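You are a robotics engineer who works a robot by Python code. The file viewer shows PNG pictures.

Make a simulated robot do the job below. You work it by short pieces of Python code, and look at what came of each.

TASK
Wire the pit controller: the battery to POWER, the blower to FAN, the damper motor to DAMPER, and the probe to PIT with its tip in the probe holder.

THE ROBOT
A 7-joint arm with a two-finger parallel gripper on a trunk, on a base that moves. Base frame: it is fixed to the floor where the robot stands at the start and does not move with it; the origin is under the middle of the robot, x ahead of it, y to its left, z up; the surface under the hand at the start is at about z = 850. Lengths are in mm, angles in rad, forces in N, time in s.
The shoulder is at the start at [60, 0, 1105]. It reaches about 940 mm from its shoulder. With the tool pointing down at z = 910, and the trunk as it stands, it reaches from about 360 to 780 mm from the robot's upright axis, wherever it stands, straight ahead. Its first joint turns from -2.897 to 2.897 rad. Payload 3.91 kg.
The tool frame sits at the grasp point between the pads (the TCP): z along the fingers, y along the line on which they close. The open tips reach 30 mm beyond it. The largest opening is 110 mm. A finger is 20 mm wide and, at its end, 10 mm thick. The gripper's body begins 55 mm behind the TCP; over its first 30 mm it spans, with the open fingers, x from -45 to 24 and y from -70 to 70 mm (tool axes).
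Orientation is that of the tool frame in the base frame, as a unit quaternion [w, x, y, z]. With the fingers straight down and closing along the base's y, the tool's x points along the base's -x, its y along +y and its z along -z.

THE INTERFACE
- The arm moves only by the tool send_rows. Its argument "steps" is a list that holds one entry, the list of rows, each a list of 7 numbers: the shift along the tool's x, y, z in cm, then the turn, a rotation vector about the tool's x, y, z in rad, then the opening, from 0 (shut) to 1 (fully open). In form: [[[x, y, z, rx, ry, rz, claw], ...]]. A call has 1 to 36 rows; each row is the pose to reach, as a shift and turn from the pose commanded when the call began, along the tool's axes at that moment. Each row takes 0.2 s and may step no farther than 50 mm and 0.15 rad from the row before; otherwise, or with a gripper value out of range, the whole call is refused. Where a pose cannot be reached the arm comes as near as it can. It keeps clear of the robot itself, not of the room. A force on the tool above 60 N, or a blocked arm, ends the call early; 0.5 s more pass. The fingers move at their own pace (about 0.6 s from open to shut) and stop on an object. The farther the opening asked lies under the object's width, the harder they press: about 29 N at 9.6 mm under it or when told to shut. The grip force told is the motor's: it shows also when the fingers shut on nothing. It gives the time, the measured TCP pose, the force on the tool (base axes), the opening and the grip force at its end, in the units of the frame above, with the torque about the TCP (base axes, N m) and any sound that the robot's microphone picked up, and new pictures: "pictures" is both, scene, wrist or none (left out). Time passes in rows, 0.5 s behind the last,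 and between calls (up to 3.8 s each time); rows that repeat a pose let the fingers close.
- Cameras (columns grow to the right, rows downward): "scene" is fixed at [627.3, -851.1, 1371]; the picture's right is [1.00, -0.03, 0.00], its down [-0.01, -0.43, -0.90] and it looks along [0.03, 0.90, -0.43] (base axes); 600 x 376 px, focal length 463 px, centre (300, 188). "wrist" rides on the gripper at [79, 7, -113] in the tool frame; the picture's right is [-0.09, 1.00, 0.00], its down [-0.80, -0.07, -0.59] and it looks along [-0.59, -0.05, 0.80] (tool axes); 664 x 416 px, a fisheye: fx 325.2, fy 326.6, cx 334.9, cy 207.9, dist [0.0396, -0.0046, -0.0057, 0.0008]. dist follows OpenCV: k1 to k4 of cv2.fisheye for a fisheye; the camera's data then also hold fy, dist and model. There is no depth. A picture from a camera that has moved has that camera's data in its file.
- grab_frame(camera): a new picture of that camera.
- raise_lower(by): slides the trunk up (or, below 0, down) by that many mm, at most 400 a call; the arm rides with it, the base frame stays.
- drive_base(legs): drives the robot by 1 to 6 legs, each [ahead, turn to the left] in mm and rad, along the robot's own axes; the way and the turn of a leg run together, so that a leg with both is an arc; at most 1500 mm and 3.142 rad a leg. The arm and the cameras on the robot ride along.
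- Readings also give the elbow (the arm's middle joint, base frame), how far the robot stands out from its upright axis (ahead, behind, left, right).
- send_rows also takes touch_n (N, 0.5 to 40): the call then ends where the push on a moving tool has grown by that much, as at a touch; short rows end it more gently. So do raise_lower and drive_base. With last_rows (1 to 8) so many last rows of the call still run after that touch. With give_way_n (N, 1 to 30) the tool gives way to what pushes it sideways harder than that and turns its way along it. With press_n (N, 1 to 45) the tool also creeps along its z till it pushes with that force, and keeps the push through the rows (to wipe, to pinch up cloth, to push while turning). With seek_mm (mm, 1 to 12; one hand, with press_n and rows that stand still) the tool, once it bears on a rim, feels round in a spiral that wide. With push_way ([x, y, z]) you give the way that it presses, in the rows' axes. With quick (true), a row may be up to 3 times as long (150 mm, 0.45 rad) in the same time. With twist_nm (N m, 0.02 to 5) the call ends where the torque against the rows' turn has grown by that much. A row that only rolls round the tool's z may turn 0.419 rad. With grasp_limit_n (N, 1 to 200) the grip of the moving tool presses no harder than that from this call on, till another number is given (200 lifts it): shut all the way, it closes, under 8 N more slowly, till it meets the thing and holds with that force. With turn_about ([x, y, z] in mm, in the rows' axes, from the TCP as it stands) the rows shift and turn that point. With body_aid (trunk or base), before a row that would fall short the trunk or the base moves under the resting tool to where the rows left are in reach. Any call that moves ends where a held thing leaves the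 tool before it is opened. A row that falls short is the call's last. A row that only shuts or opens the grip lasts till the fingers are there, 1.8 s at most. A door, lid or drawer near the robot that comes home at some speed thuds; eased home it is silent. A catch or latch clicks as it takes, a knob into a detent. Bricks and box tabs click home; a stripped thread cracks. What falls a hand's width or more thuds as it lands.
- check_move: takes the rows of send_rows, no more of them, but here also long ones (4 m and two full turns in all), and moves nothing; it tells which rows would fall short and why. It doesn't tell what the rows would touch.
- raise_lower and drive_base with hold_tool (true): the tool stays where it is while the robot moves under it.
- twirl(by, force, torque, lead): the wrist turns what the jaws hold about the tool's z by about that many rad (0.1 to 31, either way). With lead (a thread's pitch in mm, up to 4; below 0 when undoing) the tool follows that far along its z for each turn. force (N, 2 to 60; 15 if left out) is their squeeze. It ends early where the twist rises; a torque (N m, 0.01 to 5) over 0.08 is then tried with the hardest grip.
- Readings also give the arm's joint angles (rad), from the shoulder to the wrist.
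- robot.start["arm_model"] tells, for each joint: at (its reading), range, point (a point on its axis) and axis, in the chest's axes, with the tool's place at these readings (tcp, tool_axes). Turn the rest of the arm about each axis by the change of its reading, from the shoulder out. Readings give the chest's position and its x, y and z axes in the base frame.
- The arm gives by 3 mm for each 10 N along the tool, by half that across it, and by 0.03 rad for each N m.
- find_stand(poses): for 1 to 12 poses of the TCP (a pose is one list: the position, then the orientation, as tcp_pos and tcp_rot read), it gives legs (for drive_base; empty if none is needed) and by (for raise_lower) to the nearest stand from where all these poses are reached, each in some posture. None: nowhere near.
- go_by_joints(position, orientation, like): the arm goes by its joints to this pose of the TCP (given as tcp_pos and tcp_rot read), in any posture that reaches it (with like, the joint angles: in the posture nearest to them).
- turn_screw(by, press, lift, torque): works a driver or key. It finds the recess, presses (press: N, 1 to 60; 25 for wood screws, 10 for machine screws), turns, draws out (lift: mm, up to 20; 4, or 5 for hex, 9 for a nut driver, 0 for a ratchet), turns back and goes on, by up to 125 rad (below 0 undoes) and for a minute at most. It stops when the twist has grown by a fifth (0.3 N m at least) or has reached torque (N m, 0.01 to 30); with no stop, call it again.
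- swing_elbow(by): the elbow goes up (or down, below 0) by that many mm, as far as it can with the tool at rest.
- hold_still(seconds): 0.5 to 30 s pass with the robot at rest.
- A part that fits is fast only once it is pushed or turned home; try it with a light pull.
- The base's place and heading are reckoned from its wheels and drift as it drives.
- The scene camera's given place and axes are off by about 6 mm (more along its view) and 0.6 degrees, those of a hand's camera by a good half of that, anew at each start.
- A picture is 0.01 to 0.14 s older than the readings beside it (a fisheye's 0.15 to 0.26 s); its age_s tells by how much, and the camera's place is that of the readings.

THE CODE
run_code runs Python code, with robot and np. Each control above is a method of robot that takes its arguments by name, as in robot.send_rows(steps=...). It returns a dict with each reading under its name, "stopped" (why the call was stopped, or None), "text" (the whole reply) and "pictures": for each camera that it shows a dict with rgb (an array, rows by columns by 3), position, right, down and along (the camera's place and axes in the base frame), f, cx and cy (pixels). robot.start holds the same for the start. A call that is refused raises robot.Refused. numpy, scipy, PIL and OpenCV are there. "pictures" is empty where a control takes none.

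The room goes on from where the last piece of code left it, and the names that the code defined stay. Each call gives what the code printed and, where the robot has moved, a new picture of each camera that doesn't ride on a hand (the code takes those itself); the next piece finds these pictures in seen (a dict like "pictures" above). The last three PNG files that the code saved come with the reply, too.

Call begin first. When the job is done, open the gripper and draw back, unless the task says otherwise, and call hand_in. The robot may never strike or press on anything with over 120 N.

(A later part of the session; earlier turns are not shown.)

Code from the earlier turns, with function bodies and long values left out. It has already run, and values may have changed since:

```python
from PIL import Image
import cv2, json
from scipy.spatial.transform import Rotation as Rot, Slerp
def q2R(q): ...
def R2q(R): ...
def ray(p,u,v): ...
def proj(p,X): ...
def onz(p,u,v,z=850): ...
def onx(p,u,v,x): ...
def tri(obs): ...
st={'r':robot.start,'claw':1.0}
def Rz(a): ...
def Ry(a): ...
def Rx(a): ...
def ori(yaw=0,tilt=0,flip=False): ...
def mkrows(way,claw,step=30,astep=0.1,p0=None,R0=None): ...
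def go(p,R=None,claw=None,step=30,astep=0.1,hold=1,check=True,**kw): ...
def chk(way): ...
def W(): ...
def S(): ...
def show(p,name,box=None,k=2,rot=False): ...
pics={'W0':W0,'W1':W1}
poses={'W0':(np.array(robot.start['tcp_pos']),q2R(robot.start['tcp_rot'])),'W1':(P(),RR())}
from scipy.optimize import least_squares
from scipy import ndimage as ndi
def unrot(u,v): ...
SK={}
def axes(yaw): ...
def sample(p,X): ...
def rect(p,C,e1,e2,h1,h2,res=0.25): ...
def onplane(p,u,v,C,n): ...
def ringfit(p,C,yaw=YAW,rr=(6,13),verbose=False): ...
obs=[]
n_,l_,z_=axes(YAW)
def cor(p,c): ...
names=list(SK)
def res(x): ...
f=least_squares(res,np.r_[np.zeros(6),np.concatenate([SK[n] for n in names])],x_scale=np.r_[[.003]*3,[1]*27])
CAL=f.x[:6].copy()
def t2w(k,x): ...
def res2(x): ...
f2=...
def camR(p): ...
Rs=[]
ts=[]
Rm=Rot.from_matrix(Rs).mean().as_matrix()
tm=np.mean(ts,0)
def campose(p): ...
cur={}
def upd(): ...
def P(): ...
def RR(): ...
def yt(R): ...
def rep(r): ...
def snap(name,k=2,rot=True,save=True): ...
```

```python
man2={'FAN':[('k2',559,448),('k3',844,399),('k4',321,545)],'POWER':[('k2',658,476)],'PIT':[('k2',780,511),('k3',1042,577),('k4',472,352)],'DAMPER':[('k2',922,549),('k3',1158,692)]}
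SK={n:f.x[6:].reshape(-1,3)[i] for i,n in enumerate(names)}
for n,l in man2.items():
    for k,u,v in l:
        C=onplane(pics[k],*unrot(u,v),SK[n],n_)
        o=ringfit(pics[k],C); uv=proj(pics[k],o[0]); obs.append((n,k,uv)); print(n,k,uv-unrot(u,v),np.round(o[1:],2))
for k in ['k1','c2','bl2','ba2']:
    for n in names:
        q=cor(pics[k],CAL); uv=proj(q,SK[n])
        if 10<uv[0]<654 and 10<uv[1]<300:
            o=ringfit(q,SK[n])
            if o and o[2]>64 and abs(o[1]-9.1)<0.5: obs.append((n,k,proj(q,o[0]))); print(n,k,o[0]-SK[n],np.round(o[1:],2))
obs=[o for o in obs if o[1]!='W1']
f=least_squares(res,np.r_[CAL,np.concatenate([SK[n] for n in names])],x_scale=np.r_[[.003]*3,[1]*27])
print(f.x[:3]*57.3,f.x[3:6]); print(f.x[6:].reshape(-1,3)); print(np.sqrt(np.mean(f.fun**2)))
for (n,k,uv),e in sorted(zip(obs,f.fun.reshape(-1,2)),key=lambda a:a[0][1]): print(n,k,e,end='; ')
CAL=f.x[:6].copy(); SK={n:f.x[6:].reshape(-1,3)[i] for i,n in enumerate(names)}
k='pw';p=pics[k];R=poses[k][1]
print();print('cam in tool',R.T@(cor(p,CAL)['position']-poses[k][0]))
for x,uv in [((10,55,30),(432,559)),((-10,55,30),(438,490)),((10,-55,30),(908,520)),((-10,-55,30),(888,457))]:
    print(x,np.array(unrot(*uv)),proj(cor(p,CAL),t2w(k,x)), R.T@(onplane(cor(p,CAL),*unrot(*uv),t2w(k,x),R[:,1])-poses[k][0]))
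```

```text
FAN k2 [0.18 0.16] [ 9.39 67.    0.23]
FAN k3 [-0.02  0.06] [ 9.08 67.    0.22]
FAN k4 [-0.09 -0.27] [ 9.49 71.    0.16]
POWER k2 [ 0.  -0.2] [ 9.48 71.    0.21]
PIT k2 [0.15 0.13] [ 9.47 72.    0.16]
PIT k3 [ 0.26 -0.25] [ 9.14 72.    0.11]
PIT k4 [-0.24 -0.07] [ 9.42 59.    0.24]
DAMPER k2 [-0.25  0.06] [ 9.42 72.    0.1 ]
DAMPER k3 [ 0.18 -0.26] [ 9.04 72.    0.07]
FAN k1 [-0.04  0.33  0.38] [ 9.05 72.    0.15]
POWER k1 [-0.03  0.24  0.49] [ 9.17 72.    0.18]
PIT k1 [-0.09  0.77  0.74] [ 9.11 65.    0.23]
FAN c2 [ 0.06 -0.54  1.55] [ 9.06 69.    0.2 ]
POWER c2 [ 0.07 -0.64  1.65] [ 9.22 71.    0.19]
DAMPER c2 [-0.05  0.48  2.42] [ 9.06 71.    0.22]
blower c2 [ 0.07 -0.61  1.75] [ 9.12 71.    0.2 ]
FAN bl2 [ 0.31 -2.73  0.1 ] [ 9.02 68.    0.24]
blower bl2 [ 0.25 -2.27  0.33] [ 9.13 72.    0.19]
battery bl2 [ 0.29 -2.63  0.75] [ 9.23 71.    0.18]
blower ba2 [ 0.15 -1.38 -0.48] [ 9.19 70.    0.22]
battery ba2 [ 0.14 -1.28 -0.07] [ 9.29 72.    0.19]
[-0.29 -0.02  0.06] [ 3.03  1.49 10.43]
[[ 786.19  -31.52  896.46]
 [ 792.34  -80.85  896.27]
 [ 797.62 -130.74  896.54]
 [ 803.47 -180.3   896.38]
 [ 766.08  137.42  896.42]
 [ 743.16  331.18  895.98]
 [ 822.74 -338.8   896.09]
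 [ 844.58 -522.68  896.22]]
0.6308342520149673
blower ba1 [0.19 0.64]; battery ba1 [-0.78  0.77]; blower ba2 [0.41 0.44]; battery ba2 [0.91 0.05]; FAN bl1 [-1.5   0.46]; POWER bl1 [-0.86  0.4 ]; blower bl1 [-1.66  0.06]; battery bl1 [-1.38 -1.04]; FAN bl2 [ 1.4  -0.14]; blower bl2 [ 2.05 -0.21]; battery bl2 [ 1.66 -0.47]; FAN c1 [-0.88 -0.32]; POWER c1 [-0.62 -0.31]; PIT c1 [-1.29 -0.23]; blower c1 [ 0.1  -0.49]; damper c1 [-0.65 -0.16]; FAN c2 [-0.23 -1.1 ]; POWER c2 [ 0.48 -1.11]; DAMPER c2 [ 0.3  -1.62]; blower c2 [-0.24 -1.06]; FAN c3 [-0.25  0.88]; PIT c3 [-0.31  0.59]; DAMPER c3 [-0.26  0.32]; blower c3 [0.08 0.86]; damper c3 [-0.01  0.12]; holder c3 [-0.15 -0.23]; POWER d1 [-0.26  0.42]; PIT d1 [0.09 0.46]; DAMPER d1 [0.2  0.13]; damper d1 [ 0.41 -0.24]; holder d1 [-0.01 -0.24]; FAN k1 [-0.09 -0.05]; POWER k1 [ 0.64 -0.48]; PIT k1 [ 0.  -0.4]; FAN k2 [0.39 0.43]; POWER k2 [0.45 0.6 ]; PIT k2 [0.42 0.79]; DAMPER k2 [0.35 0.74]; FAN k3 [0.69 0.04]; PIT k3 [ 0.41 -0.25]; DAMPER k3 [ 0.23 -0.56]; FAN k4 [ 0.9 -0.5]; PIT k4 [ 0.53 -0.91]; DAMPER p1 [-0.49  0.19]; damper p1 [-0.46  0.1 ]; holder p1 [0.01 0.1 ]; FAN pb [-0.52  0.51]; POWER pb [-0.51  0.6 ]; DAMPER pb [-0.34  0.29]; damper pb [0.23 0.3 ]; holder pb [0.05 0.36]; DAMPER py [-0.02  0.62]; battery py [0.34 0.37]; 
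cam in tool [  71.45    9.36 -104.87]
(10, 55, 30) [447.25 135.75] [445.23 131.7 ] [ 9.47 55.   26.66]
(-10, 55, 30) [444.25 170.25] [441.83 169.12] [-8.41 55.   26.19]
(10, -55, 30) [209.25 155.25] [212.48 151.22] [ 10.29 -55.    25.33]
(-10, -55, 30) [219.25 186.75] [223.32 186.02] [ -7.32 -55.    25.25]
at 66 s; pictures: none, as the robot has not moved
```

```python
from PIL import ImageDraw
def C_(p): return cor(p,CAL)
def ortho(p,c,yaw=0,h=(60,60),z=858,res=0.2,grid=10):
    # picture: up = forward along yaw, left = left
    a,l,_=axes(yaw); C=np.array([c[0],c[1],z],float)
    im,u,v=rect(C_(p),C,-l,-a,h[0],h[1],res)
    I=Image.fromarray(im); d=ImageDraw.Draw(I)
    if grid:
        for g in np.arange(-(h[0]//grid)*grid,h[0]+1,grid):
            x=(g+h[0])/res; d.line([(x,0),(x,8)],fill=(255,0,0)); d.text((x+2,8),str(int(-g)),fill=(0,0,0))
        for g in np.arange(-(h[1]//grid)*grid,h[1]+1,grid):
            y=(g+h[1])/res; d.line([(0,y),(8,y)],fill=(255,0,0)); d.text((10,y-5),str(int(-g)),fill=(0,0,0))
        for g in np.arange(-(h[0]//grid)*grid,h[0]+1,grid):
            for k in np.arange(-(h[1]//grid)*grid,h[1]+1,grid):
                x=(g+h[0])/res;y=(k+h[1])/res; d.ellipse([x-1,y-1,x+1,y+1],fill=(255,0,0))
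    return I
def hcat(L):
    I=Image.new('RGB',(sum(i.width for i in L),max(i.height for i in L)));x=0
    for i in L: I.paste(i,(x,0)); x+=i.width
    return I
def vcat(L):
    I=Image.new('RGB',(max(i.width for i in L),sum(i.height for i in L)));x=0
    for i in L: I.paste(i,(0,x)); x+=i.height
    return I
vcat([hcat([ortho(pics['pw'],(390,257)),ortho(pics['pb'],(705,-262))]),hcat([ortho(pics['pg'],(447,-280)),ortho(pics['py'],(668,55))])]).save('a.png')
# triangulate some table points
print(tri([(C_(pics['pw']),*unrot(682,579)),(C_(pics['ov1']),*unrot(379,742)),(C_(pics['k3']),*unrot(148,334))]))
print(tri([(C_(pics['py']),*unrot(687,553)),(C_(pics['ov1']),*unrot(729,360)),(C_(pics['k3']),*unrot(553,398)),(C_(pics['k2']),*unrot(292,543)),(C_(pics['c3']),*unrot(88,726))]))
for k,(u,v) in [('c3',(703,340)),('W1',(866,455))]:
    print('ctl top',onplane(C_(pics[k]),*unrot(u,v),SK['PIT'],n_))
```

```text
(array([415.49, 253.97, 856.8 ]), [array([0.7, 1.6]), array([0.7, 0.9]), array([ 1. , -1.1])])
(array([689.01,  61.1 , 857.12]), [array([-0.2,  1.6]), array([0.5, 0.1]), array([ 1.4, -1. ]), array([0.4, 0.1]), array([-0.8,  0.5])])
ctl top [ 806.35 -208.53  976.56]
ctl top [ 806.26 -207.73  974.64]
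at 66 s; pictures: a.png
```

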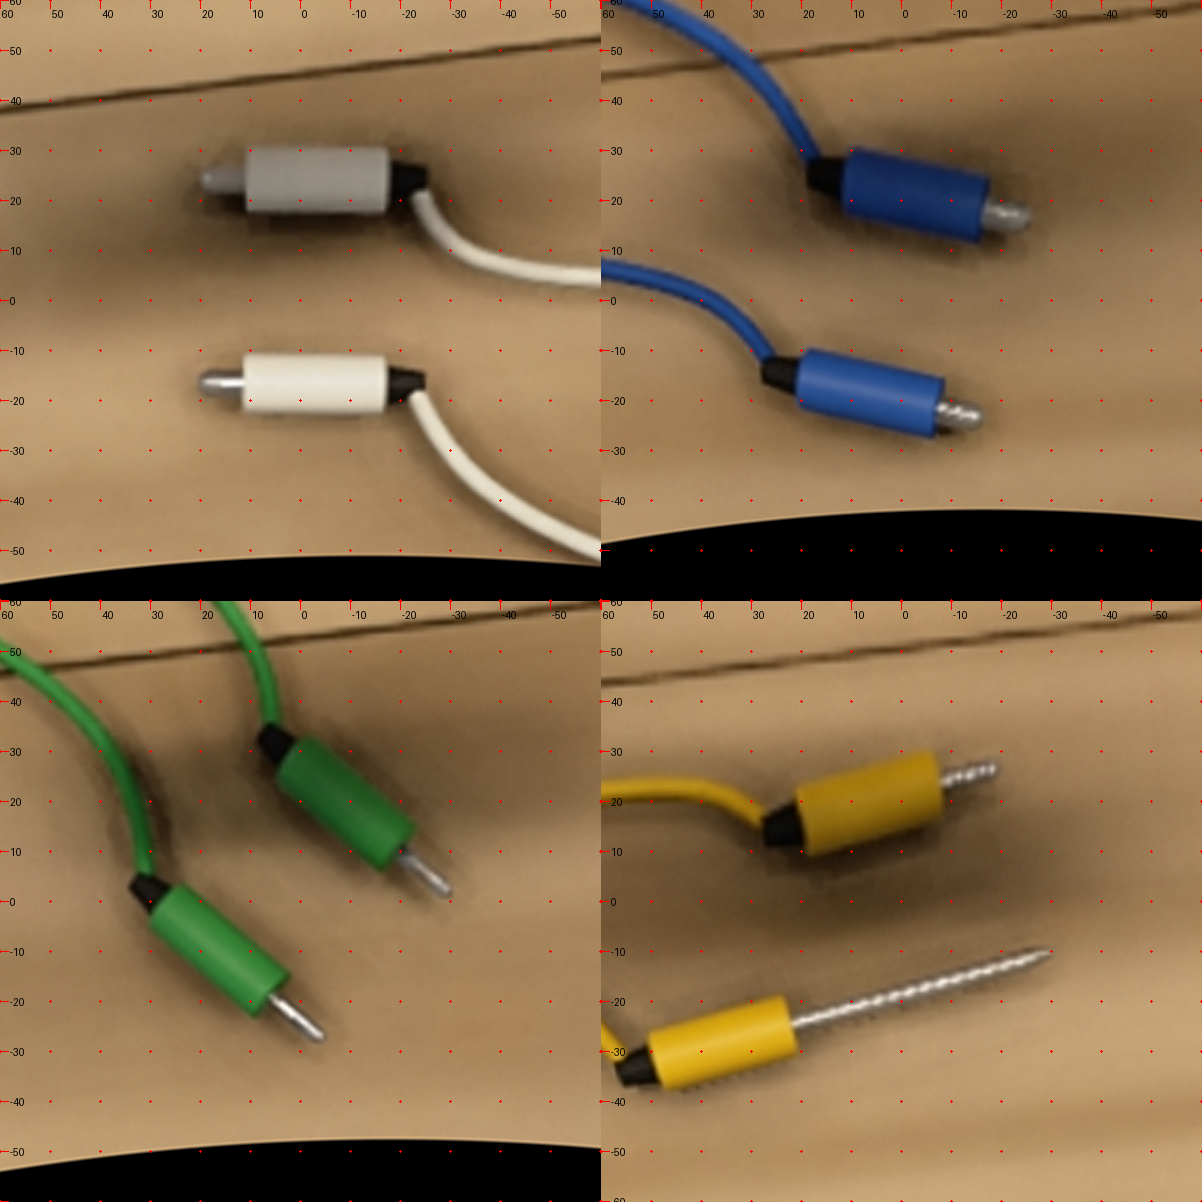

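```python
A=np.array([SK[n] for n in names]); k_=np.polyfit(A[:,1],A[:,0],1); YAW=float(-np.degrees(np.arctan(k_[0]))); print(YAW,A[:,0]-np.polyval(k_,A[:,1]))
n_,l_,z_=axes(YAW)
T=18
def tcp_for(g,R,gz=27.5): return np.array(g,float)-R[:,2]*gz
for n in ['battery','blower','FAN','POWER','PIT','DAMPER','damper']:
    for t in (18,25):
        R=ori(YAW,t); print(n,t,end=' '); chk([((600,0,1000),ori(YAW,t)),(tcp_for(SK[n]-n_*10,R),R)])
```

```text
6.770641106591488 [ 0.04  0.33 -0.31 -0.35 -0.02  0.07  0.11  0.12]
battery 18 every row is in reach
battery 25 every row is in reach
blower 18 every row is in reach
blower 25 every row is in reach
FAN 18 every row is in reach
FAN 25 every row is in reach
POWER 18 every row is in reach
POWER 25 every row is in reach
PIT 18 every row is in reach
PIT 25 every row is in reach
DAMPER 18 every row is in reach
DAMPER 25 every row is in reach
damper 18 would fall short: row 6 (row 6: the arm is stretched; short by 36.0 mm and 0.0 rad; no clear posture reaches the last pose from here; it does with the base 100.0 mm ahead and 0.0 to the left; it does with the tool turned by [-0.314, -0.401, -0.122] rad about the base axes; with body_aid the robot looks for a place from which the rows are in reach)
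damper 25 would fall short: row 6 (row 6: the arm is stretched; short by 11.0 mm and 0.0 rad; no clear posture reaches the last pose from here; it does with the base 100.0 mm ahead and 0.0 to the left; it does with the tool turned by [0.07, -0.524, 0.0] rad about the base axes; with body_aid the robot looks for a place from which the rows are in reach)
at 66 s; pictures: scene
```

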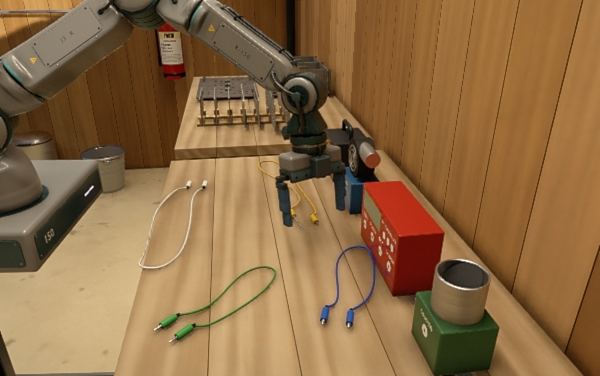

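```python
def upd():
    p=W(); pc,Rc=campose(p); r=st['r']
    Rr=q2R(r['tcp_rot'])
    cur['p']=(pc+np.array(r['tcp_pos']))/2
    cur['R']=Rot.from_matrix([Rc,Rr]).mean().as_matrix(); cur['w']=p; return p
# camera rigidly tied to the tool
CR=Rm@Rot.from_rotvec(CAL[:3]).as_matrix(); Ct=tm+Rm@CAL[3:6]
def cam_at(p,pos,R):
    q=dict(p); q['position']=pos+R@Ct; q['right'],q['down'],q['along']=(R@CR).T; return q
def camT(p): return cam_at(p,np.zeros(3),np.eye(3))
def camW(): return cam_at(cur['w'],P(),RR())
def crop(p,box=(255,105,405,225),k=6):
    return Image.fromarray(p['rgb']).crop(box).resize(((box[2]-box[0])*k,(box[3]-box[1])*k),Image.BICUBIC).rotate(180)
go((560,100,1020),ori(0,10))
R=ori(90,T); g=np.array([414,251.7,856.7])
go(tcp_for(g,R)+[0,0,100],R)
print(st['r']['joint angles'])
go(tcp_for(g,R)+[0,0,35],R,claw=0.24,hold=3); snap('h1')
print(st['r']['joint angles'],st['r']['elbow'])
```

```text
t 69.2 pos [ 560.4  101.4 1019.7] ytr [-0.1 10.2 -0. ] F [0.1, -0.2, 0.0] M [0.0, 0.01, 0.01] gap 110.1 gf 0.0  
t 72.7 pos [413.4 242.4 983.6] ytr [90.  18.1  0.3] F [0.4, 0.1, 0.3] M [0.02, 0.01, 0.04] gap 110.1 gf 0.1  
[-0.216, 0.374, 0.29, 2.185, 0.387, 0.485, -1.422]
t 74.0 pos [415.4 244.3 917.7] ytr [90.  18.1 -0.2] F [0.5, 0.0, -0.9] M [0.02, -0.01, 0.02] gap 26.9 gf 0.1  ['mean force: [0.25, 0.61, -0.35]']
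[-0.192, 0.539, 0.326, 2.206, 0.4, 0.295, -1.485] [278.6, 56.2, 1413.2]
at 75 s; pictures: scene, h1.png
```

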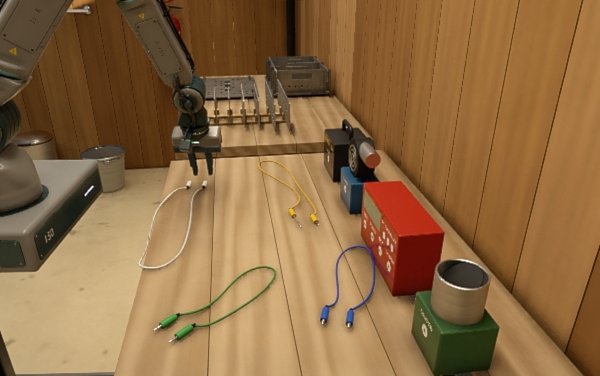

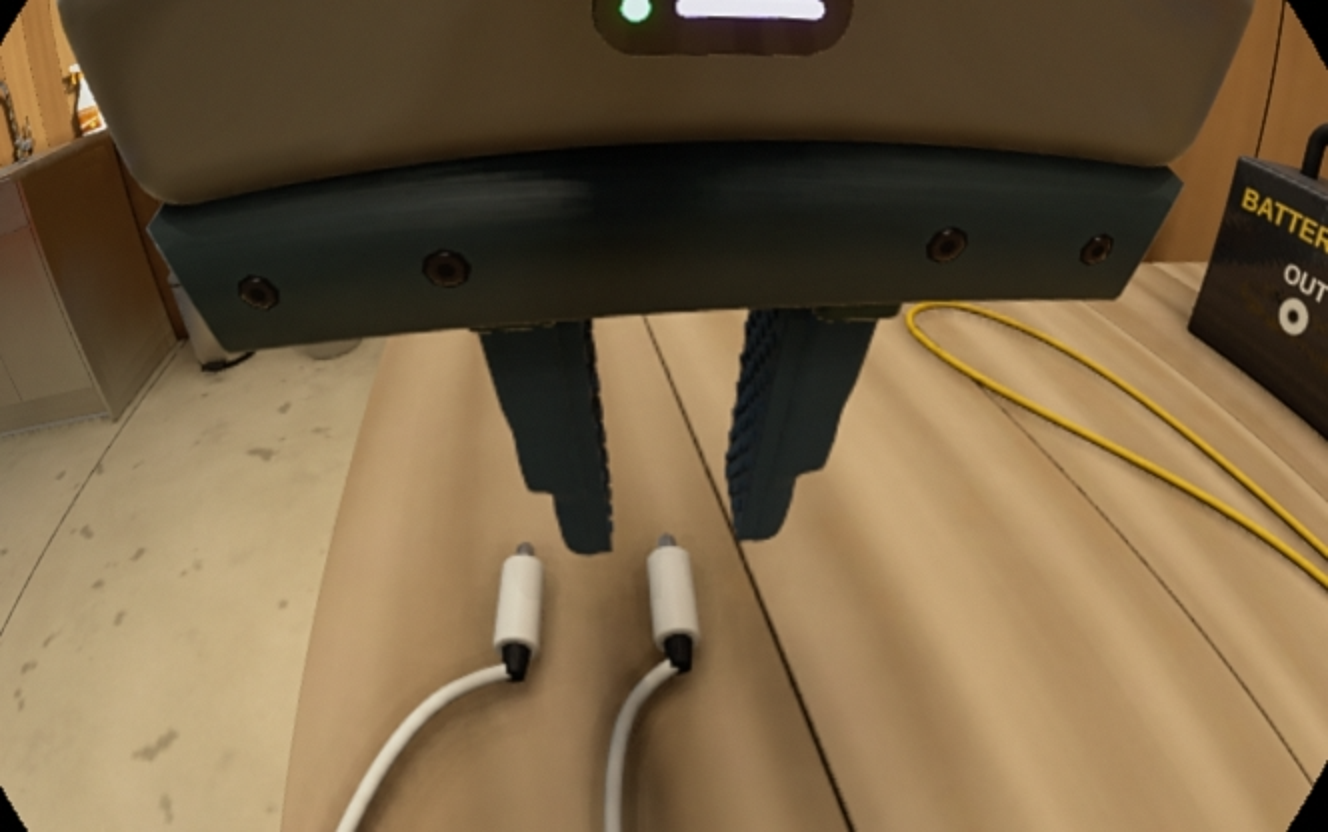

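```python
def plug_curves(c,a,r=5.5,L=28,pr=2.75,pl=9):
    a=np.array(a,float);a/=np.linalg.norm(a); e1=np.cross(a,[0.01,0.02,1]);e1/=np.linalg.norm(e1);e2=np.cross(a,e1)
    t=np.linspace(0,2*np.pi,40)[:,None]; circ=np.cos(t)*e1+np.sin(t)*e2; c=np.array(c,float)
    return [c+a*L/2+r*circ,c-a*L/2+r*circ,c+a*(L/2+pl-pr)+pr*circ,np.array([c-a*(L/2+8),c+a*(L/2+pl)])]
def ring_curve(C,r=9.1):
    t=np.linspace(0,2*np.pi,50)[:,None]; return C+r*(np.cos(t)*l_+np.sin(t)*z_)
def overlay(p,curves,box=(265,85,405,215),k=7,col=(255,0,255),gain=1.0):
    rgb=np.clip(p['rgb'].astype(float)*gain,0,255).astype(np.uint8)
    I=Image.fromarray(rgb).crop(box).resize(((box[2]-box[0])*k,(box[3]-box[1])*k),Image.BICUBIC); d=ImageDraw.Draw(I)
    for cv in curves:
        uv=(proj(p,cv)+0.5-np.array(box[:2]))*k; d.line([tuple(x) for x in uv],fill=col,width=1)
    return I.rotate(180)
def finger_curves(pos,R,gap):
    return [np.array([pos+R@np.array([x,s*gap/2,z]) for x,z in [(10,0),(10,30),(-10,30),(-10,0)]]) for s in (1,-1)]
q=camW()
overlay(q,plug_curves((414,253.7,856.7),(0,1,0))+plug_curves((373.3,254.2,856.7),(0,1,0))+finger_curves(P(),RR(),26.9),box=(270,65,430,195)).save('a.png')
```

```text
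at 75 s; pictures: a.png
```

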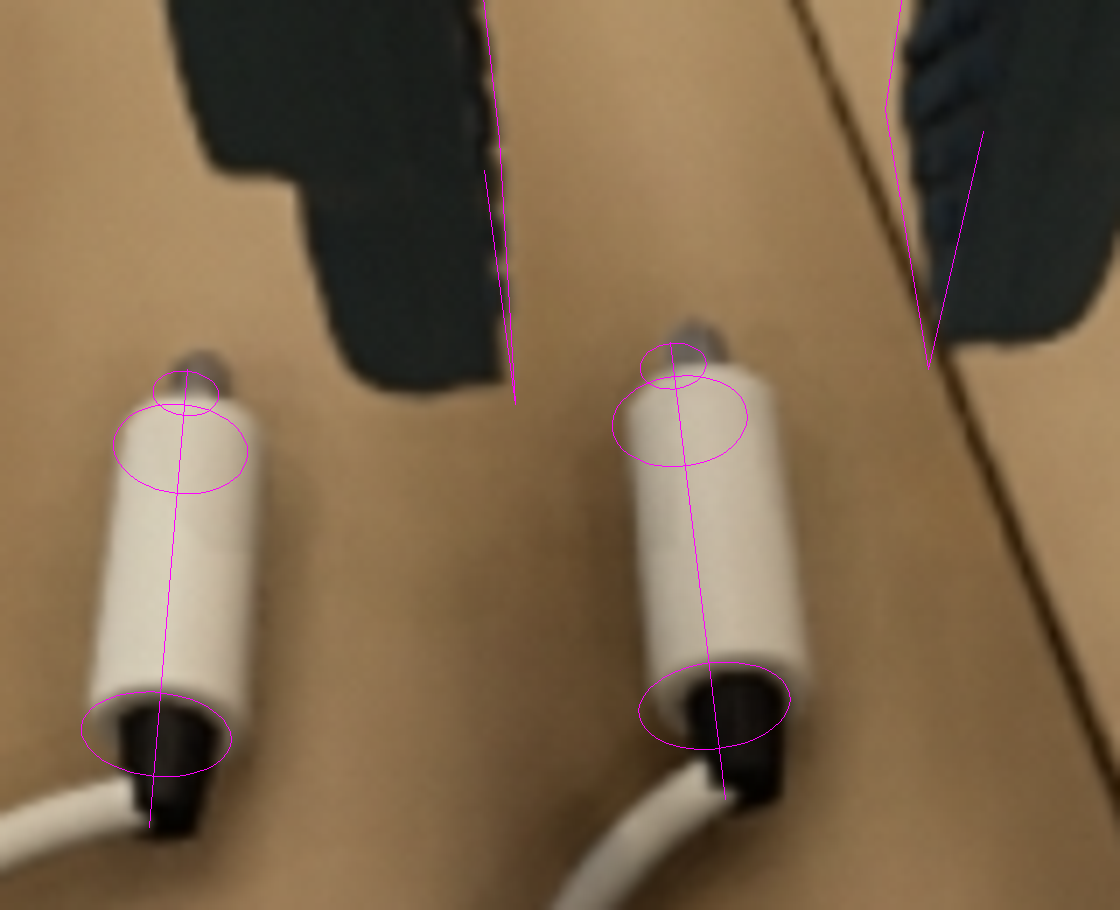

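```python
def rel(dw,n=1,claw=None,hold=1,Rw=None,**kw):
    # shift by dw (base axes) from the commanded pose, in n rows
    if claw is not None: st['claw']=claw
    R0=RR(); d=R0.T@np.array(dw,float)/10
    rv=np.zeros(3) if Rw is None else Rot.from_matrix(R0.T@Rw@R0).as_rotvec()
    rows=[[*map(float,d*i/n),*map(float,rv*i/n),float(st['claw'])] for i in range(1,n+1)]
    rows+=[rows[-1]]*hold
    return rep(robot.send_rows(steps=[rows],**kw))
g=np.array([415.5,251.7,856.7]); R=ori(90,T)
go(tcp_for(g,R)+[0,0,8],R)
r=rel([0,0,-14],n=20,hold=0,touch_n=3)
print(r['text'])
print('low corner',P()+RR()@[10,0,30])
snap('h2',save=False)
overlay(camW(),plug_curves((415.5,253.7,856.7),(0,1,0))+finger_curves(P(),RR(),26.9),box=(260,95,420,225)).save('a.png')
```

```text
t 75.2 pos [414.3 242.1 891.6] ytr [90.1 18.1  0.2] F [-0.6, 0.0, -0.2] M [0.0, -0.01, 0.0] gap 26.9 gf 0.0  
t 79.2 pos [414.8 242.9 881.9] ytr [90.1 18.   0.2] F [0.1, -0.4, 0.5] M [0.03, -0.01, 0.01] gap 26.9 gf 0.1 STOP stopped in row 17: the force on the tool changed by as much as was asked; the commanded pose now lies on the row's line, as far along as the tool got ["stopped in row 17: the force on the tool changed by as much as was asked; the commanded pose now lies on the row's line, as far along as the tool got"]
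t: 79.2
tcp_pos: [414.8, 242.1, 881.9]
tcp_rot: [-0.11, 0.699, -0.698, -0.112]
force: [0.1, -0.4, 0.5]
moment: [0.03, -0.01, 0.01]
finger_gap: 26.9
grasp_force: 0.1
joint angles: [-0.171, 0.639, 0.346, 2.199, 0.393, 0.215, -1.511]
elbow: [307.5, 52.8, 1387.9]
joints allow a turn about the tool's z of: [5.236, -2.967]
trunk travel left (down, up): [-550.0, 60.0]
robot x, y, heading: [3.6, 3.7, 0.003]
stands out: [472.0, 250.0, 267.0, 258.0]
chest position: [0.2, -0.1, 1105.7]
chest axes: [[1.0, 0.0, -0.0001], [0.0, 1.0, -0.0001], [0.0001, 0.0001, 1.0]]
stopped in row 17: the force on the tool changed by as much as was asked; the commanded pose now lies on the row's line, as far along as the tool got
low corner [414.66 242.65 850.3 ]
at 80 s; pictures: scene, a.png
```

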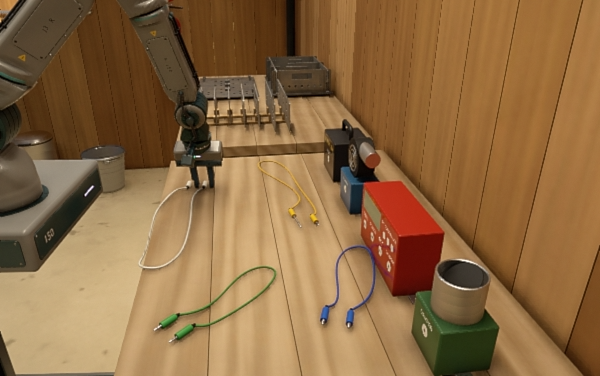

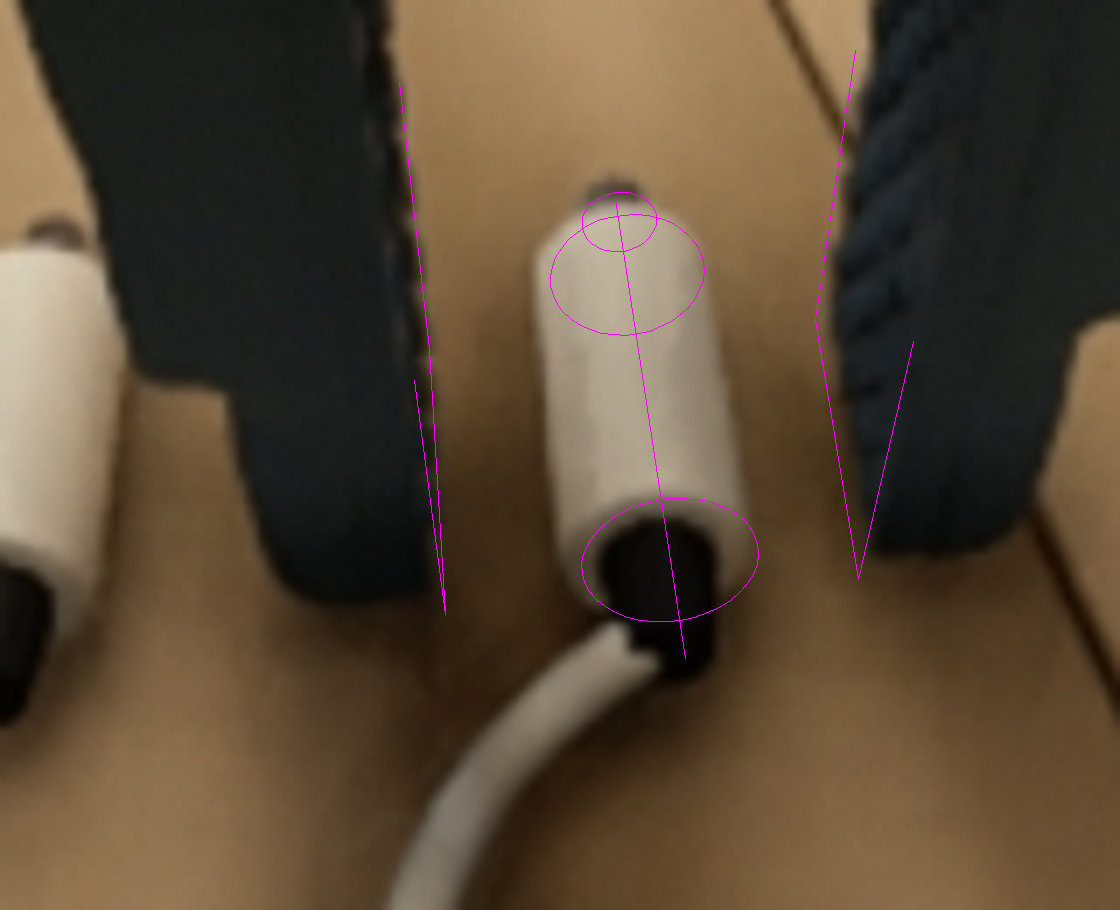

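```python
rel([0,0,0.4],n=1,hold=0)
rel([0,0,0],n=1,claw=0.0,hold=4)
snap('g1',save=False); Pg,Rg=P(),RR()
ct=Rg.T@(np.array([Pg[0],253.7,856.7])-Pg); at=Rg.T@np.array([0,1,0.]); ct[1]=0; at[1]=0
print(ct,at)
I1=overlay(camT(cur['w']),plug_curves(ct,at,r=6),box=(285,115,385,215))
rel([0,0,40],n=4); snap('g2',save=False)
I2=overlay(camT(cur['w']),plug_curves(ct,at,r=6),box=(285,115,385,215))
hcat([I1,I2]).save('a.png')
```

```text
t 80.0 pos [414.8 242.9 881.9] ytr [90.1 18.   0.2] F [0.2, -0.9, 0.1] M [0.02, -0.02, 0.0] gap 26.9 gf 0.2  
t 81.4 pos [414.8 243.  881.9] ytr [90.1 18.   0.2] F [1.2, 0.2, 0.0] M [-0.01, -0.01, 0.0] gap 10.5 gf 29.2  ['mean force: [0.04, 0.1, 0.52]']
[-2.4   0.   27.29] [-0.95  0.    0.31]
t 83.2 pos [415.5 243.7 922. ] ytr [90.1 18.   0.2] F [-0.2, -0.9, 0.1] M [0.01, -0.04, 0.01] gap 10.5 gf 28.7
at 84 s; pictures: scene, a.png
```

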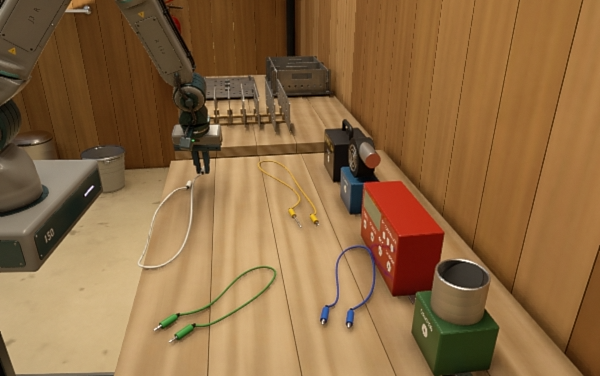

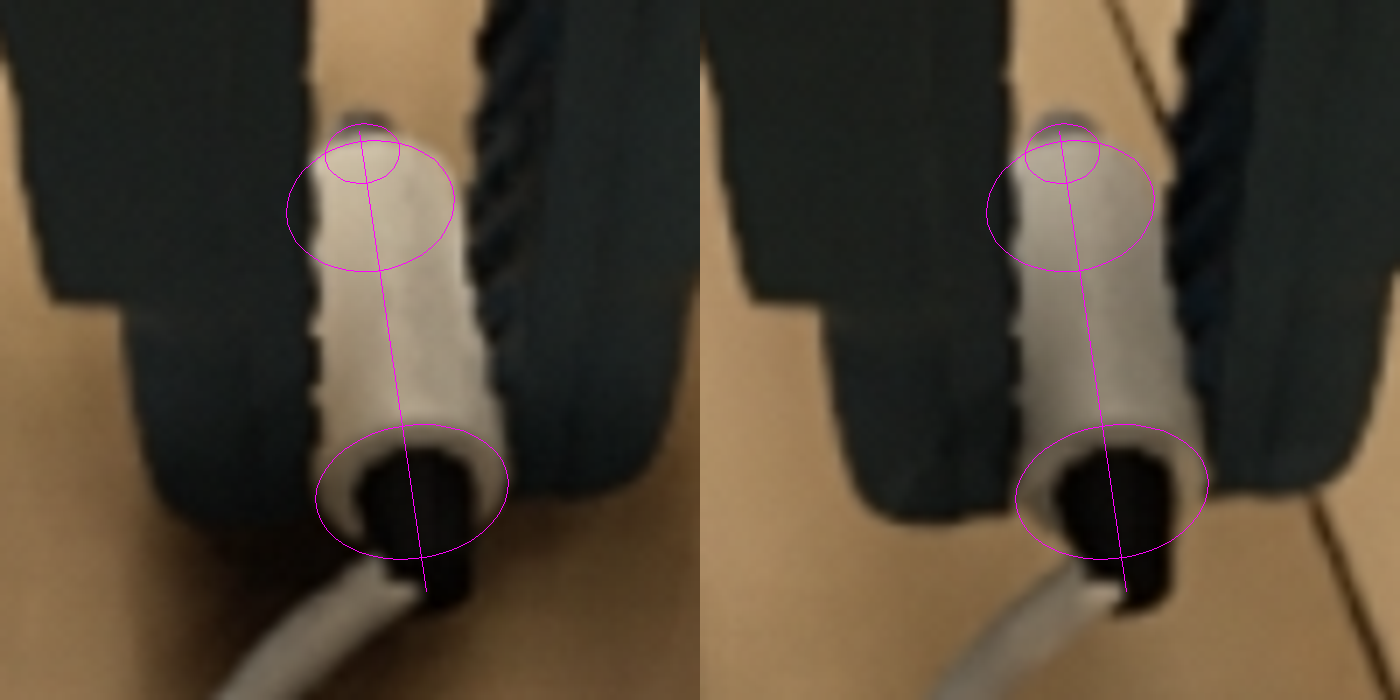

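```python
ct=ct+at*0.5+np.array([-0.3,0,-0.95])*0.3
PL=dict(ct=ct,at=at,r=6,pr=2.75,pl=9,L=28)
def tipT(): return PL['ct']+PL['at']*(PL['L']/2+PL['pl'])
def Rins():
    a=PL['at']; t=np.degrees(np.arctan2(a[2],-a[0])); return ori(YAW,t)
def pre(C,d): 
    R=Rins(); return C-n_*d-R@tipT(),R
def held(): return plug_curves(PL['ct'],PL['at'],r=PL['r'],pr=PL['pr'],pl=PL['pl'],L=PL['L'])
go((440,220,970),ori(70,T))
go((560,20,970),ori(YAW,T),step=20)
p,R=pre(SK['POWER'],60); go(p+[0,0,15],R,step=20)
p,R=pre(SK['POWER'],25); go(p,R,step=15); snap('i1')
print(st['r']['joint angles'])
```

```text
t 85.0 pos [439.2 218.9 969.1] ytr [70.3 18.1  0.3] F [1.0, 0.3, -1.2] M [0.02, -0.02, -0.01] gap 10.5 gf 28.4  
t 88.0 pos [558.5  18.2 972. ] ytr [ 6.4 18.2 -0.5] F [-0.5, -0.1, 0.9] M [-0.01, 0.02, 0.0] gap 10.5 gf 29.4  
t 91.0 pos [698.8 -91.9 936.1] ytr [ 6.9 18.1 -0. ] F [-0.1, 0.3, -0.5] M [-0.01, 0.01, 0.0] gap 10.5 gf 29.0  ['heard: thud']
t 92.7 pos [733.8 -86.4 920. ] ytr [ 6.9 18.1 -0. ] F [-0.2, 0.2, -0.7] M [0.01, 0.0, 0.02] gap 10.5 gf 28.8  
[-0.016, 0.929, -0.284, 1.349, 0.527, 0.632, -0.634]
at 94 s; pictures: scene, i1.png
```

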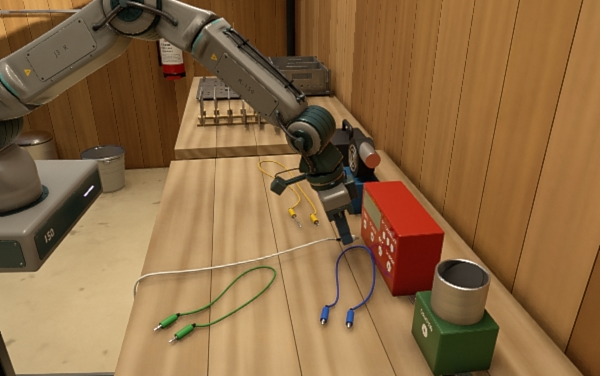

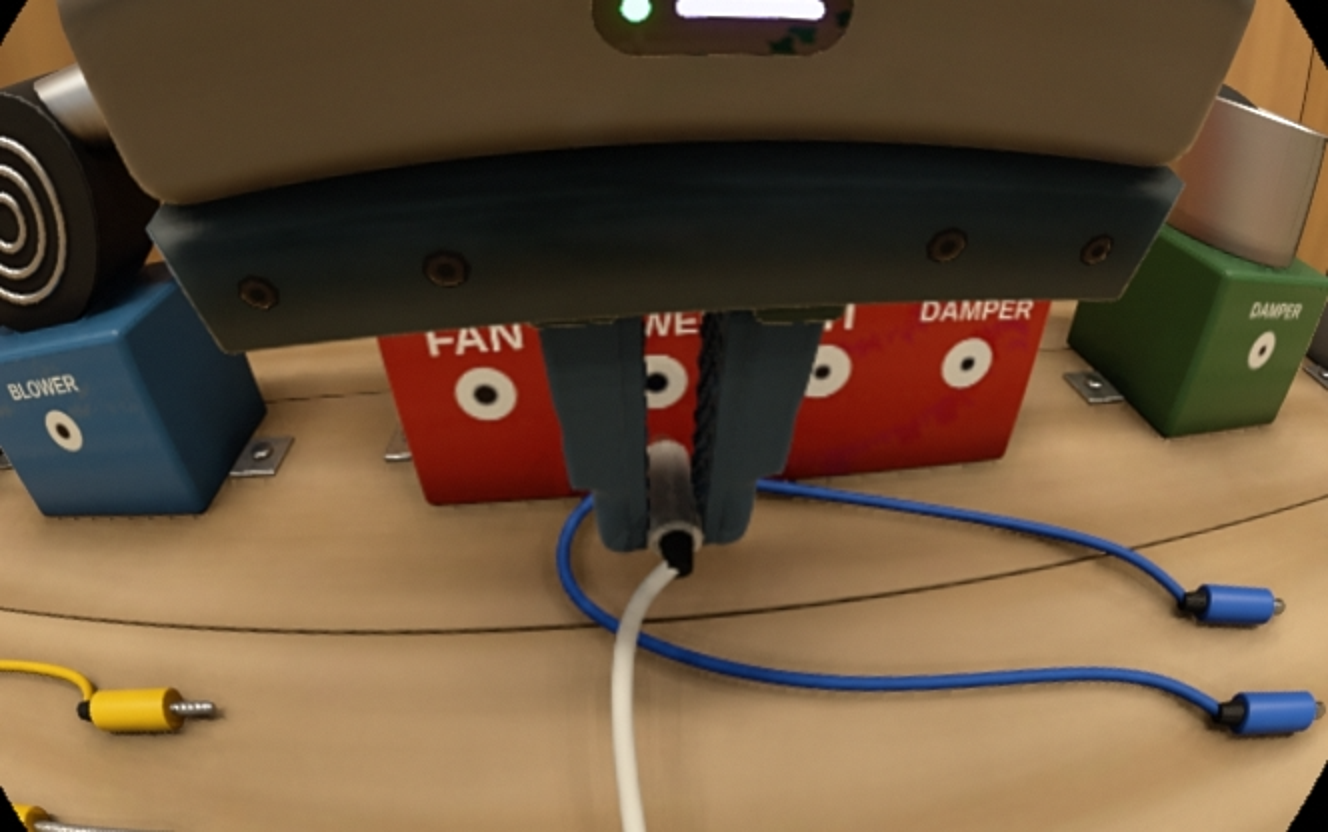

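```python
# regularised socket model
s0=np.mean([SK[n] for n in ['FAN','POWER','PIT','DAMPER']],0); s0[2]=896.3
off={n:float((SK[n]-s0)@l_) for n in names}; print(off)
off.update(FAN=75,POWER=25,PIT=-25,DAMPER=-75)
SK={n:s0+l_*off[n] for n in names}
def gmask(p,gap):
    q=camT(p); m=np.zeros((416,664),np.uint8)
    for s in (1,-1):
        for (z0,z1,th) in [(5,30,11),(-60,8,19),(-60,-25,22)]:
            pts=np.array([[x,s*(gap/2+y),z] for x in(-10.5,10.5) for y in(-0.3,th) for z in np.linspace(z0,z1,4)])
            cv2.fillConvexPoly(m,cv2.convexHull(np.round(proj(q,pts)).astype(np.int32)),1)
    u=np.arange(664); edge=np.interp(u,[0,100,220,330,450,550,663],[264,264,262,256,247,237,237])
    m[np.arange(416)[:,None]>edge[None,:]-1]=1
    return m
def edgepts(q,C,m,rr,sign):
    ang=np.linspace(0,2*np.pi,90,endpoint=False); r=np.arange(rr[0],rr[1],0.1)
    X=C+(np.cos(ang)[:,None,None]*l_+np.sin(ang)[:,None,None]*z_)*r[None,:,None]
    uv=proj(q,X); g=sample(q,X).astype(float)@[0.299,0.587,0.114]
    g=ndi.gaussian_filter1d(g,3,axis=1); d=sign*np.gradient(g,axis=1); i=d.argmax(1); s=d.max(1)
    ui=np.clip(np.round(uv[...,0]).astype(int),0,663); vi=np.clip(np.round(uv[...,1]).astype(int),0,415)
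    bad=(m[vi,ui]>0)|(uv[...,0]<2)|(uv[...,0]>661)|(uv[...,1]<2)
    near=np.abs(np.arange(len(r))[None,:]-i[:,None])<=10
    ok=~(bad&near).any(1)&(i>2)&(i<len(r)-3)&(s>1.5)
    return uv[np.arange(len(ang)),i][ok]
def locate(use,q=None,extra_mask=None,verbose=True,holes=True,D0=None):
    q=camW() if q is None else q; m=gmask(q,st['r']['finger_gap'])
    if extra_mask is not None: m|=extra_mask
    D=np.zeros(3) if D0 is None else np.array(D0,float)
    for it in range(3):
        E=[]
        for n in use:
            uv=edgepts(q,SK[n]+D,m,(6.5,12),-1)
            if len(uv)>10: E.append((n,np.array([ray(q,*x) for x in uv]),0))
            if holes:
                uv=edgepts(q,SK[n]+D,m,(0.8,5.5),1)
                if len(uv)>40: E.append((n,np.array([ray(q,*x) for x in uv]),1))
        def rad(n,d,D):
            C=SK[n]+D; X=q['position']+d*(((C-q['position'])@n_)/(d@n_))[:,None]; return np.linalg.norm(X-C,axis=1)
        def fr(x):
            out=[]
            for n,d,h in E:
                r=rad(n,d,x[:3]); out.append(r-(np.median(r) if h else 9.1+x[3]))
            return np.r_[np.concatenate(out),x[3]*15,x[:3]*0.3]
        f=least_squares(fr,np.r_[D,0],loss='soft_l1',f_scale=0.2); D=f.x[:3]
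    if verbose: print('D(n,l,z)',np.array([D@n_,D@l_,D[2]]),'dr',round(f.x[3],2),'rms',round(np.sqrt(np.mean(f.fun**2)),2),[(n,len(d),h,round(float(np.median(rad(n,d,D))),2)) for n,d,h in E])
    return D
def err(n,D):
    e=SK[n]+D-(P()+RR()@tipT()); a=RR()@PL['at']
    print('socket - tip (n,l,z):',np.array([e@n_,e@l_,e[2]]),'axis err deg (l,z)',np.degrees([a@l_,a[2]]))
    return e
D=locate(['FAN','POWER','PIT','DAMPER']); err('POWER',D)
D1=locate(['POWER']); err('POWER',D1)
q=camW()
overlay(q,[P()+cv@RR().T for cv in held()]+[ring_curve(SK[n]+D) for n in ['FAN','POWER','PIT','DAMPER']],box=(230,125,450,250),k=6).save('a.png')
show(seen['scene'],'s.png',box=(60,180,420,376),k=4)
```

```text
{'FAN': 74.84067931280458, 'POWER': 25.12972966903731, 'PIT': -25.032331321269993, 'DAMPER': -74.93807766057193, 'blower': 244.97616629092659, 'battery': 440.0904928149221, 'damper': -234.60106241556332, 'holder': -419.77110276876846}
D(n,l,z) [0.3  0.67 0.12] dr -0.01 rms 0.16 [('FAN', 56, 0, 9.03), ('FAN', 78, 1, 3.33), ('POWER', 41, 0, 9.09), ('POWER', 53, 1, 3.38), ('DAMPER', 90, 0, 9.11), ('DAMPER', 90, 1, 2.31)]
socket - tip (n,l,z): [24.46 -0.92  1.31] axis err deg (l,z) [0.12 0.15]
D(n,l,z) [0.18 0.76 0.21] dr -0.0 rms 0.12 [('POWER', 41, 0, 9.1), ('POWER', 52, 1, 3.4)]
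socket - tip (n,l,z): [24.34 -0.83  1.4 ] axis err deg (l,z) [0.12 0.15]
at 94 s; pictures: a.png, s.png
```

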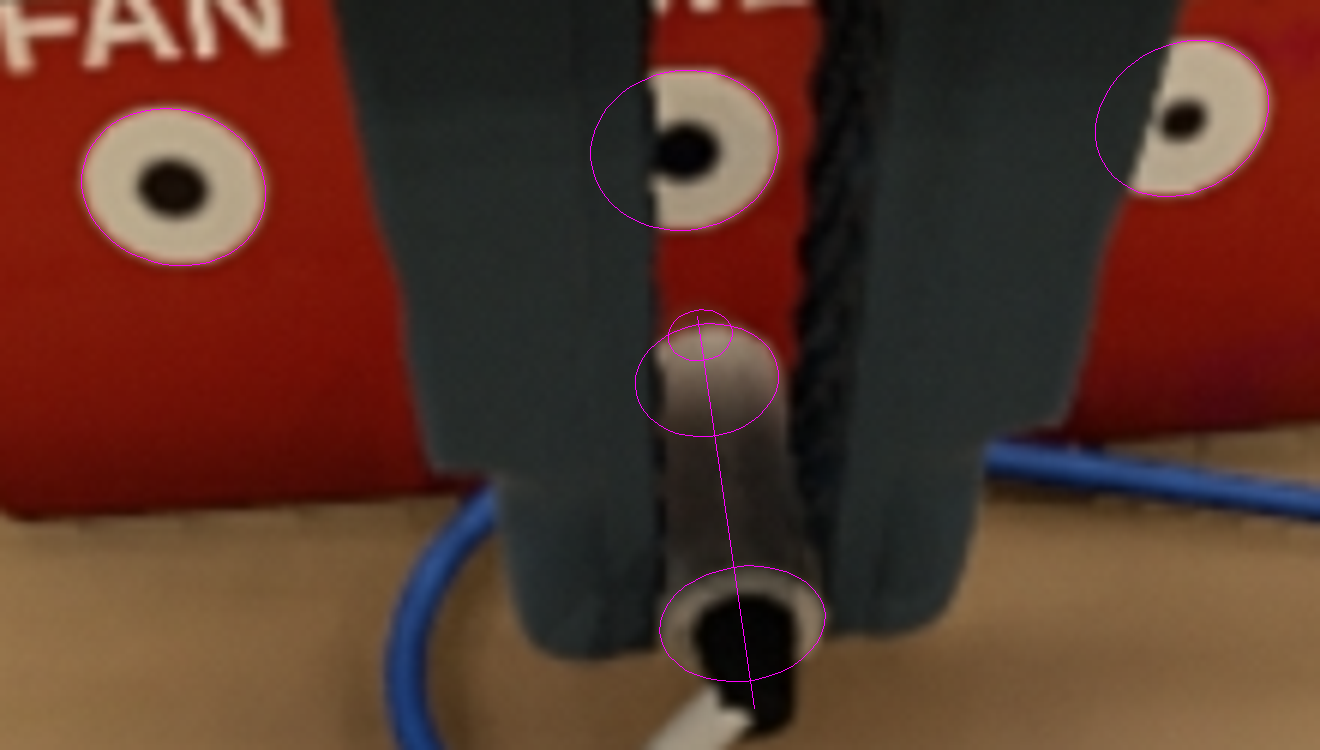

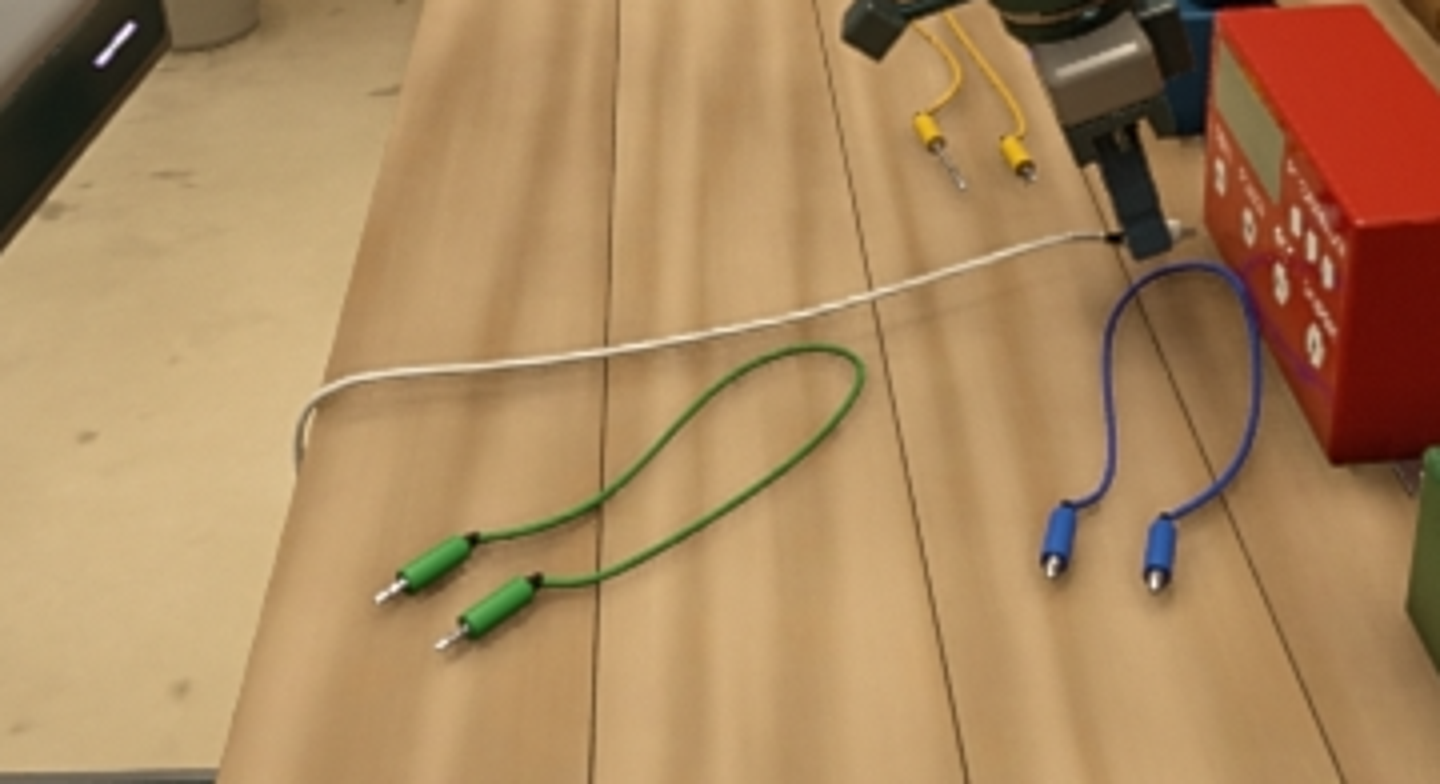

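```python
e=err('POWER',D)
rel(e-n_*8,n=4); snap('i2',save=False)
D=locate(['FAN','POWER','PIT','DAMPER']); e=err('POWER',D)
overlay(camW(),[P()+cv@RR().T for cv in held()]+[ring_curve(SK[n]+D) for n in ['FAN','POWER','PIT','DAMPER']],box=(230,125,450,250),k=6).save('a.png')
```

```text
socket - tip (n,l,z): [24.46 -0.92  1.31] axis err deg (l,z) [0.12 0.15]
t 99.5 pos [750.6 -85.7 921.3] ytr [ 7.  18.1 -0. ] F [-0.9, 0.2, 0.6] M [-0.03, 0.02, -0.01] gap 10.5 gf 28.6  
D(n,l,z) [ 0.41  0.67 -0.07] dr -0.01 rms 0.14 [('FAN', 90, 0, 9.08), ('FAN', 90, 1, 3.32), ('POWER', 23, 0, 9.08), ('POWER', 53, 1, 3.41), ('PIT', 42, 0, 9.02), ('PIT', 64, 1, 2.32), ('DAMPER', 90, 0, 9.11), ('DAMPER', 90, 1, 2.3)]
socket - tip (n,l,z): [ 7.91  0.15 -0.39] axis err deg (l,z) [0.2  0.14]
at 101 s; pictures: scene, a.png
```

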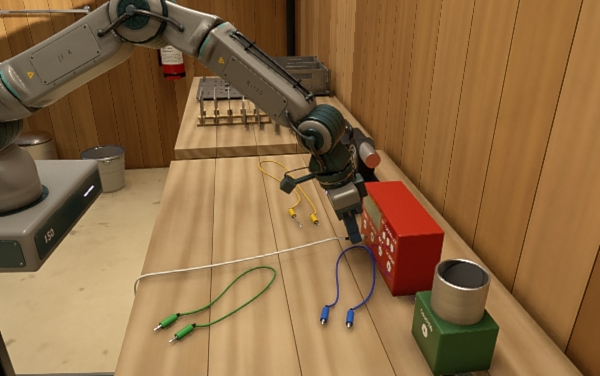

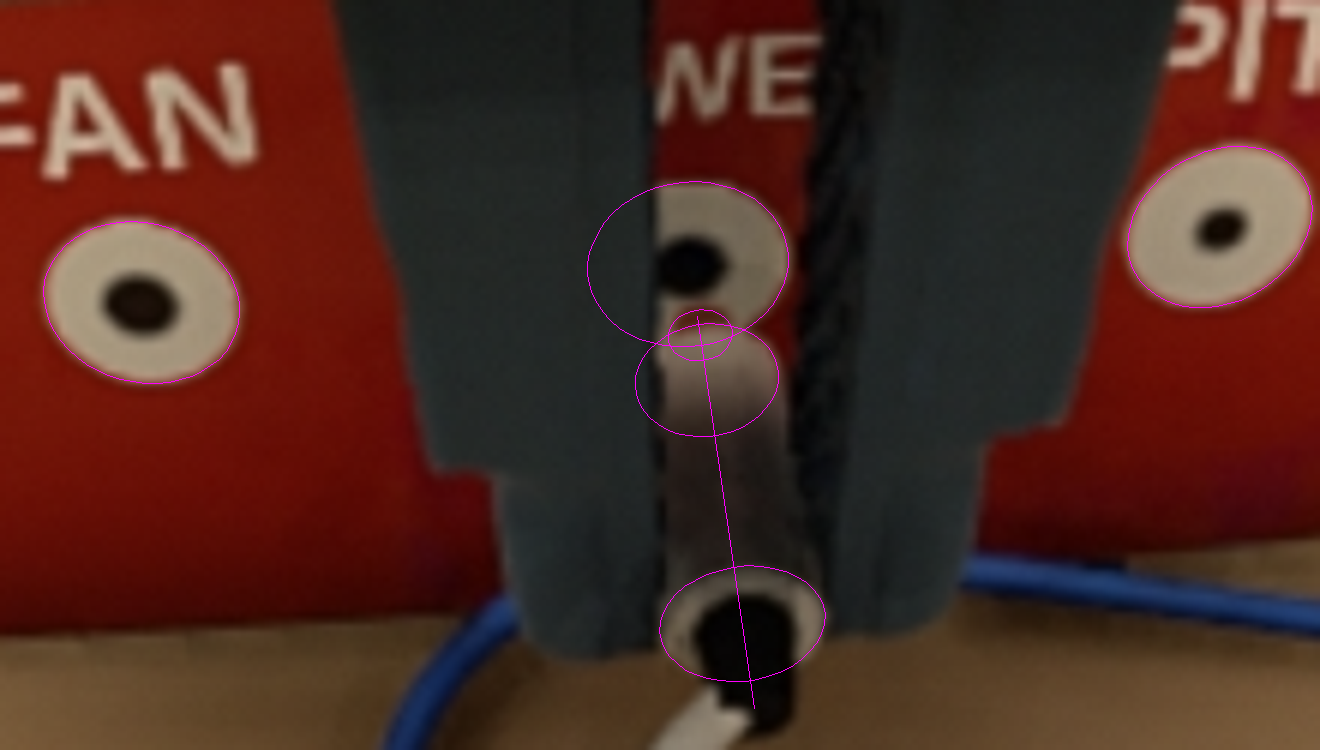

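```python
def mf(t=0.6):
    r=robot.hold_still(seconds=t); st['r']=r; upd(); F=np.array(r['mean force'])
    print('mean F (n,l,z)',np.array([F@n_,F@l_,F[2]]),'M',r['moment'],[l for l in r['text'].split('\n') if 'heard' in l]); return F
mf()
rel(e-n_*(e@n_)+n_*3,n=2)
rel(n_*17,n=24,hold=0,touch_n=6)
mf()
D=locate(['FAN','PIT','DAMPER']); e=err('POWER',D)
overlay(camW(),[P()+cv@RR().T for cv in held()]+[ring_curve(SK[n]+D) for n in ['FAN','POWER','PIT','DAMPER']],box=(230,125,450,250),k=6,gain=1.4).save('a.png')
```

```text
mean F (n,l,z) [-0.23  0.05 -0.04] M [-0.02, -0.02, 0.02] []
t 107.7 pos [753.7 -84.8 920.6] ytr [ 7.  18.1  0. ] F [-0.9, 0.2, 0.3] M [-0.01, 0.02, 0.03] gap 10.5 gf 28.5  
t 112.4 pos [762.3 -83.7 920.9] ytr [ 6.6 17.8  0.4] F [-1.1, -0.1, -1.0] M [-0.04, 0.03, 0.01] gap 10.5 gf 28.6 STOP stopped in row 18: the force on the tool changed by as much as was asked; the commanded pose now lies on the row's line, as far along as the tool got ["stopped in row 18: the force on the tool changed by as much as was asked; the commanded pose now lies on the row's line, as far along as the tool got"]
mean F (n,l,z) [-0.81  0.   -1.19] M [-0.01, 0.08, 0.0] []
D(n,l,z) [-0.07  0.58 -0.05] dr -0.02 rms 0.15 [('FAN', 90, 0, 9.05), ('FAN', 90, 1, 3.35), ('PIT', 72, 0, 9.07), ('PIT', 90, 1, 2.33), ('DAMPER', 90, 0, 9.09), ('DAMPER', 90, 1, 2.31)]
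socket - tip (n,l,z): [-4.34 -0.34  0.4 ] axis err deg (l,z) [-0.2  -0.27]
at 114 s; pictures: scene, a.png
```

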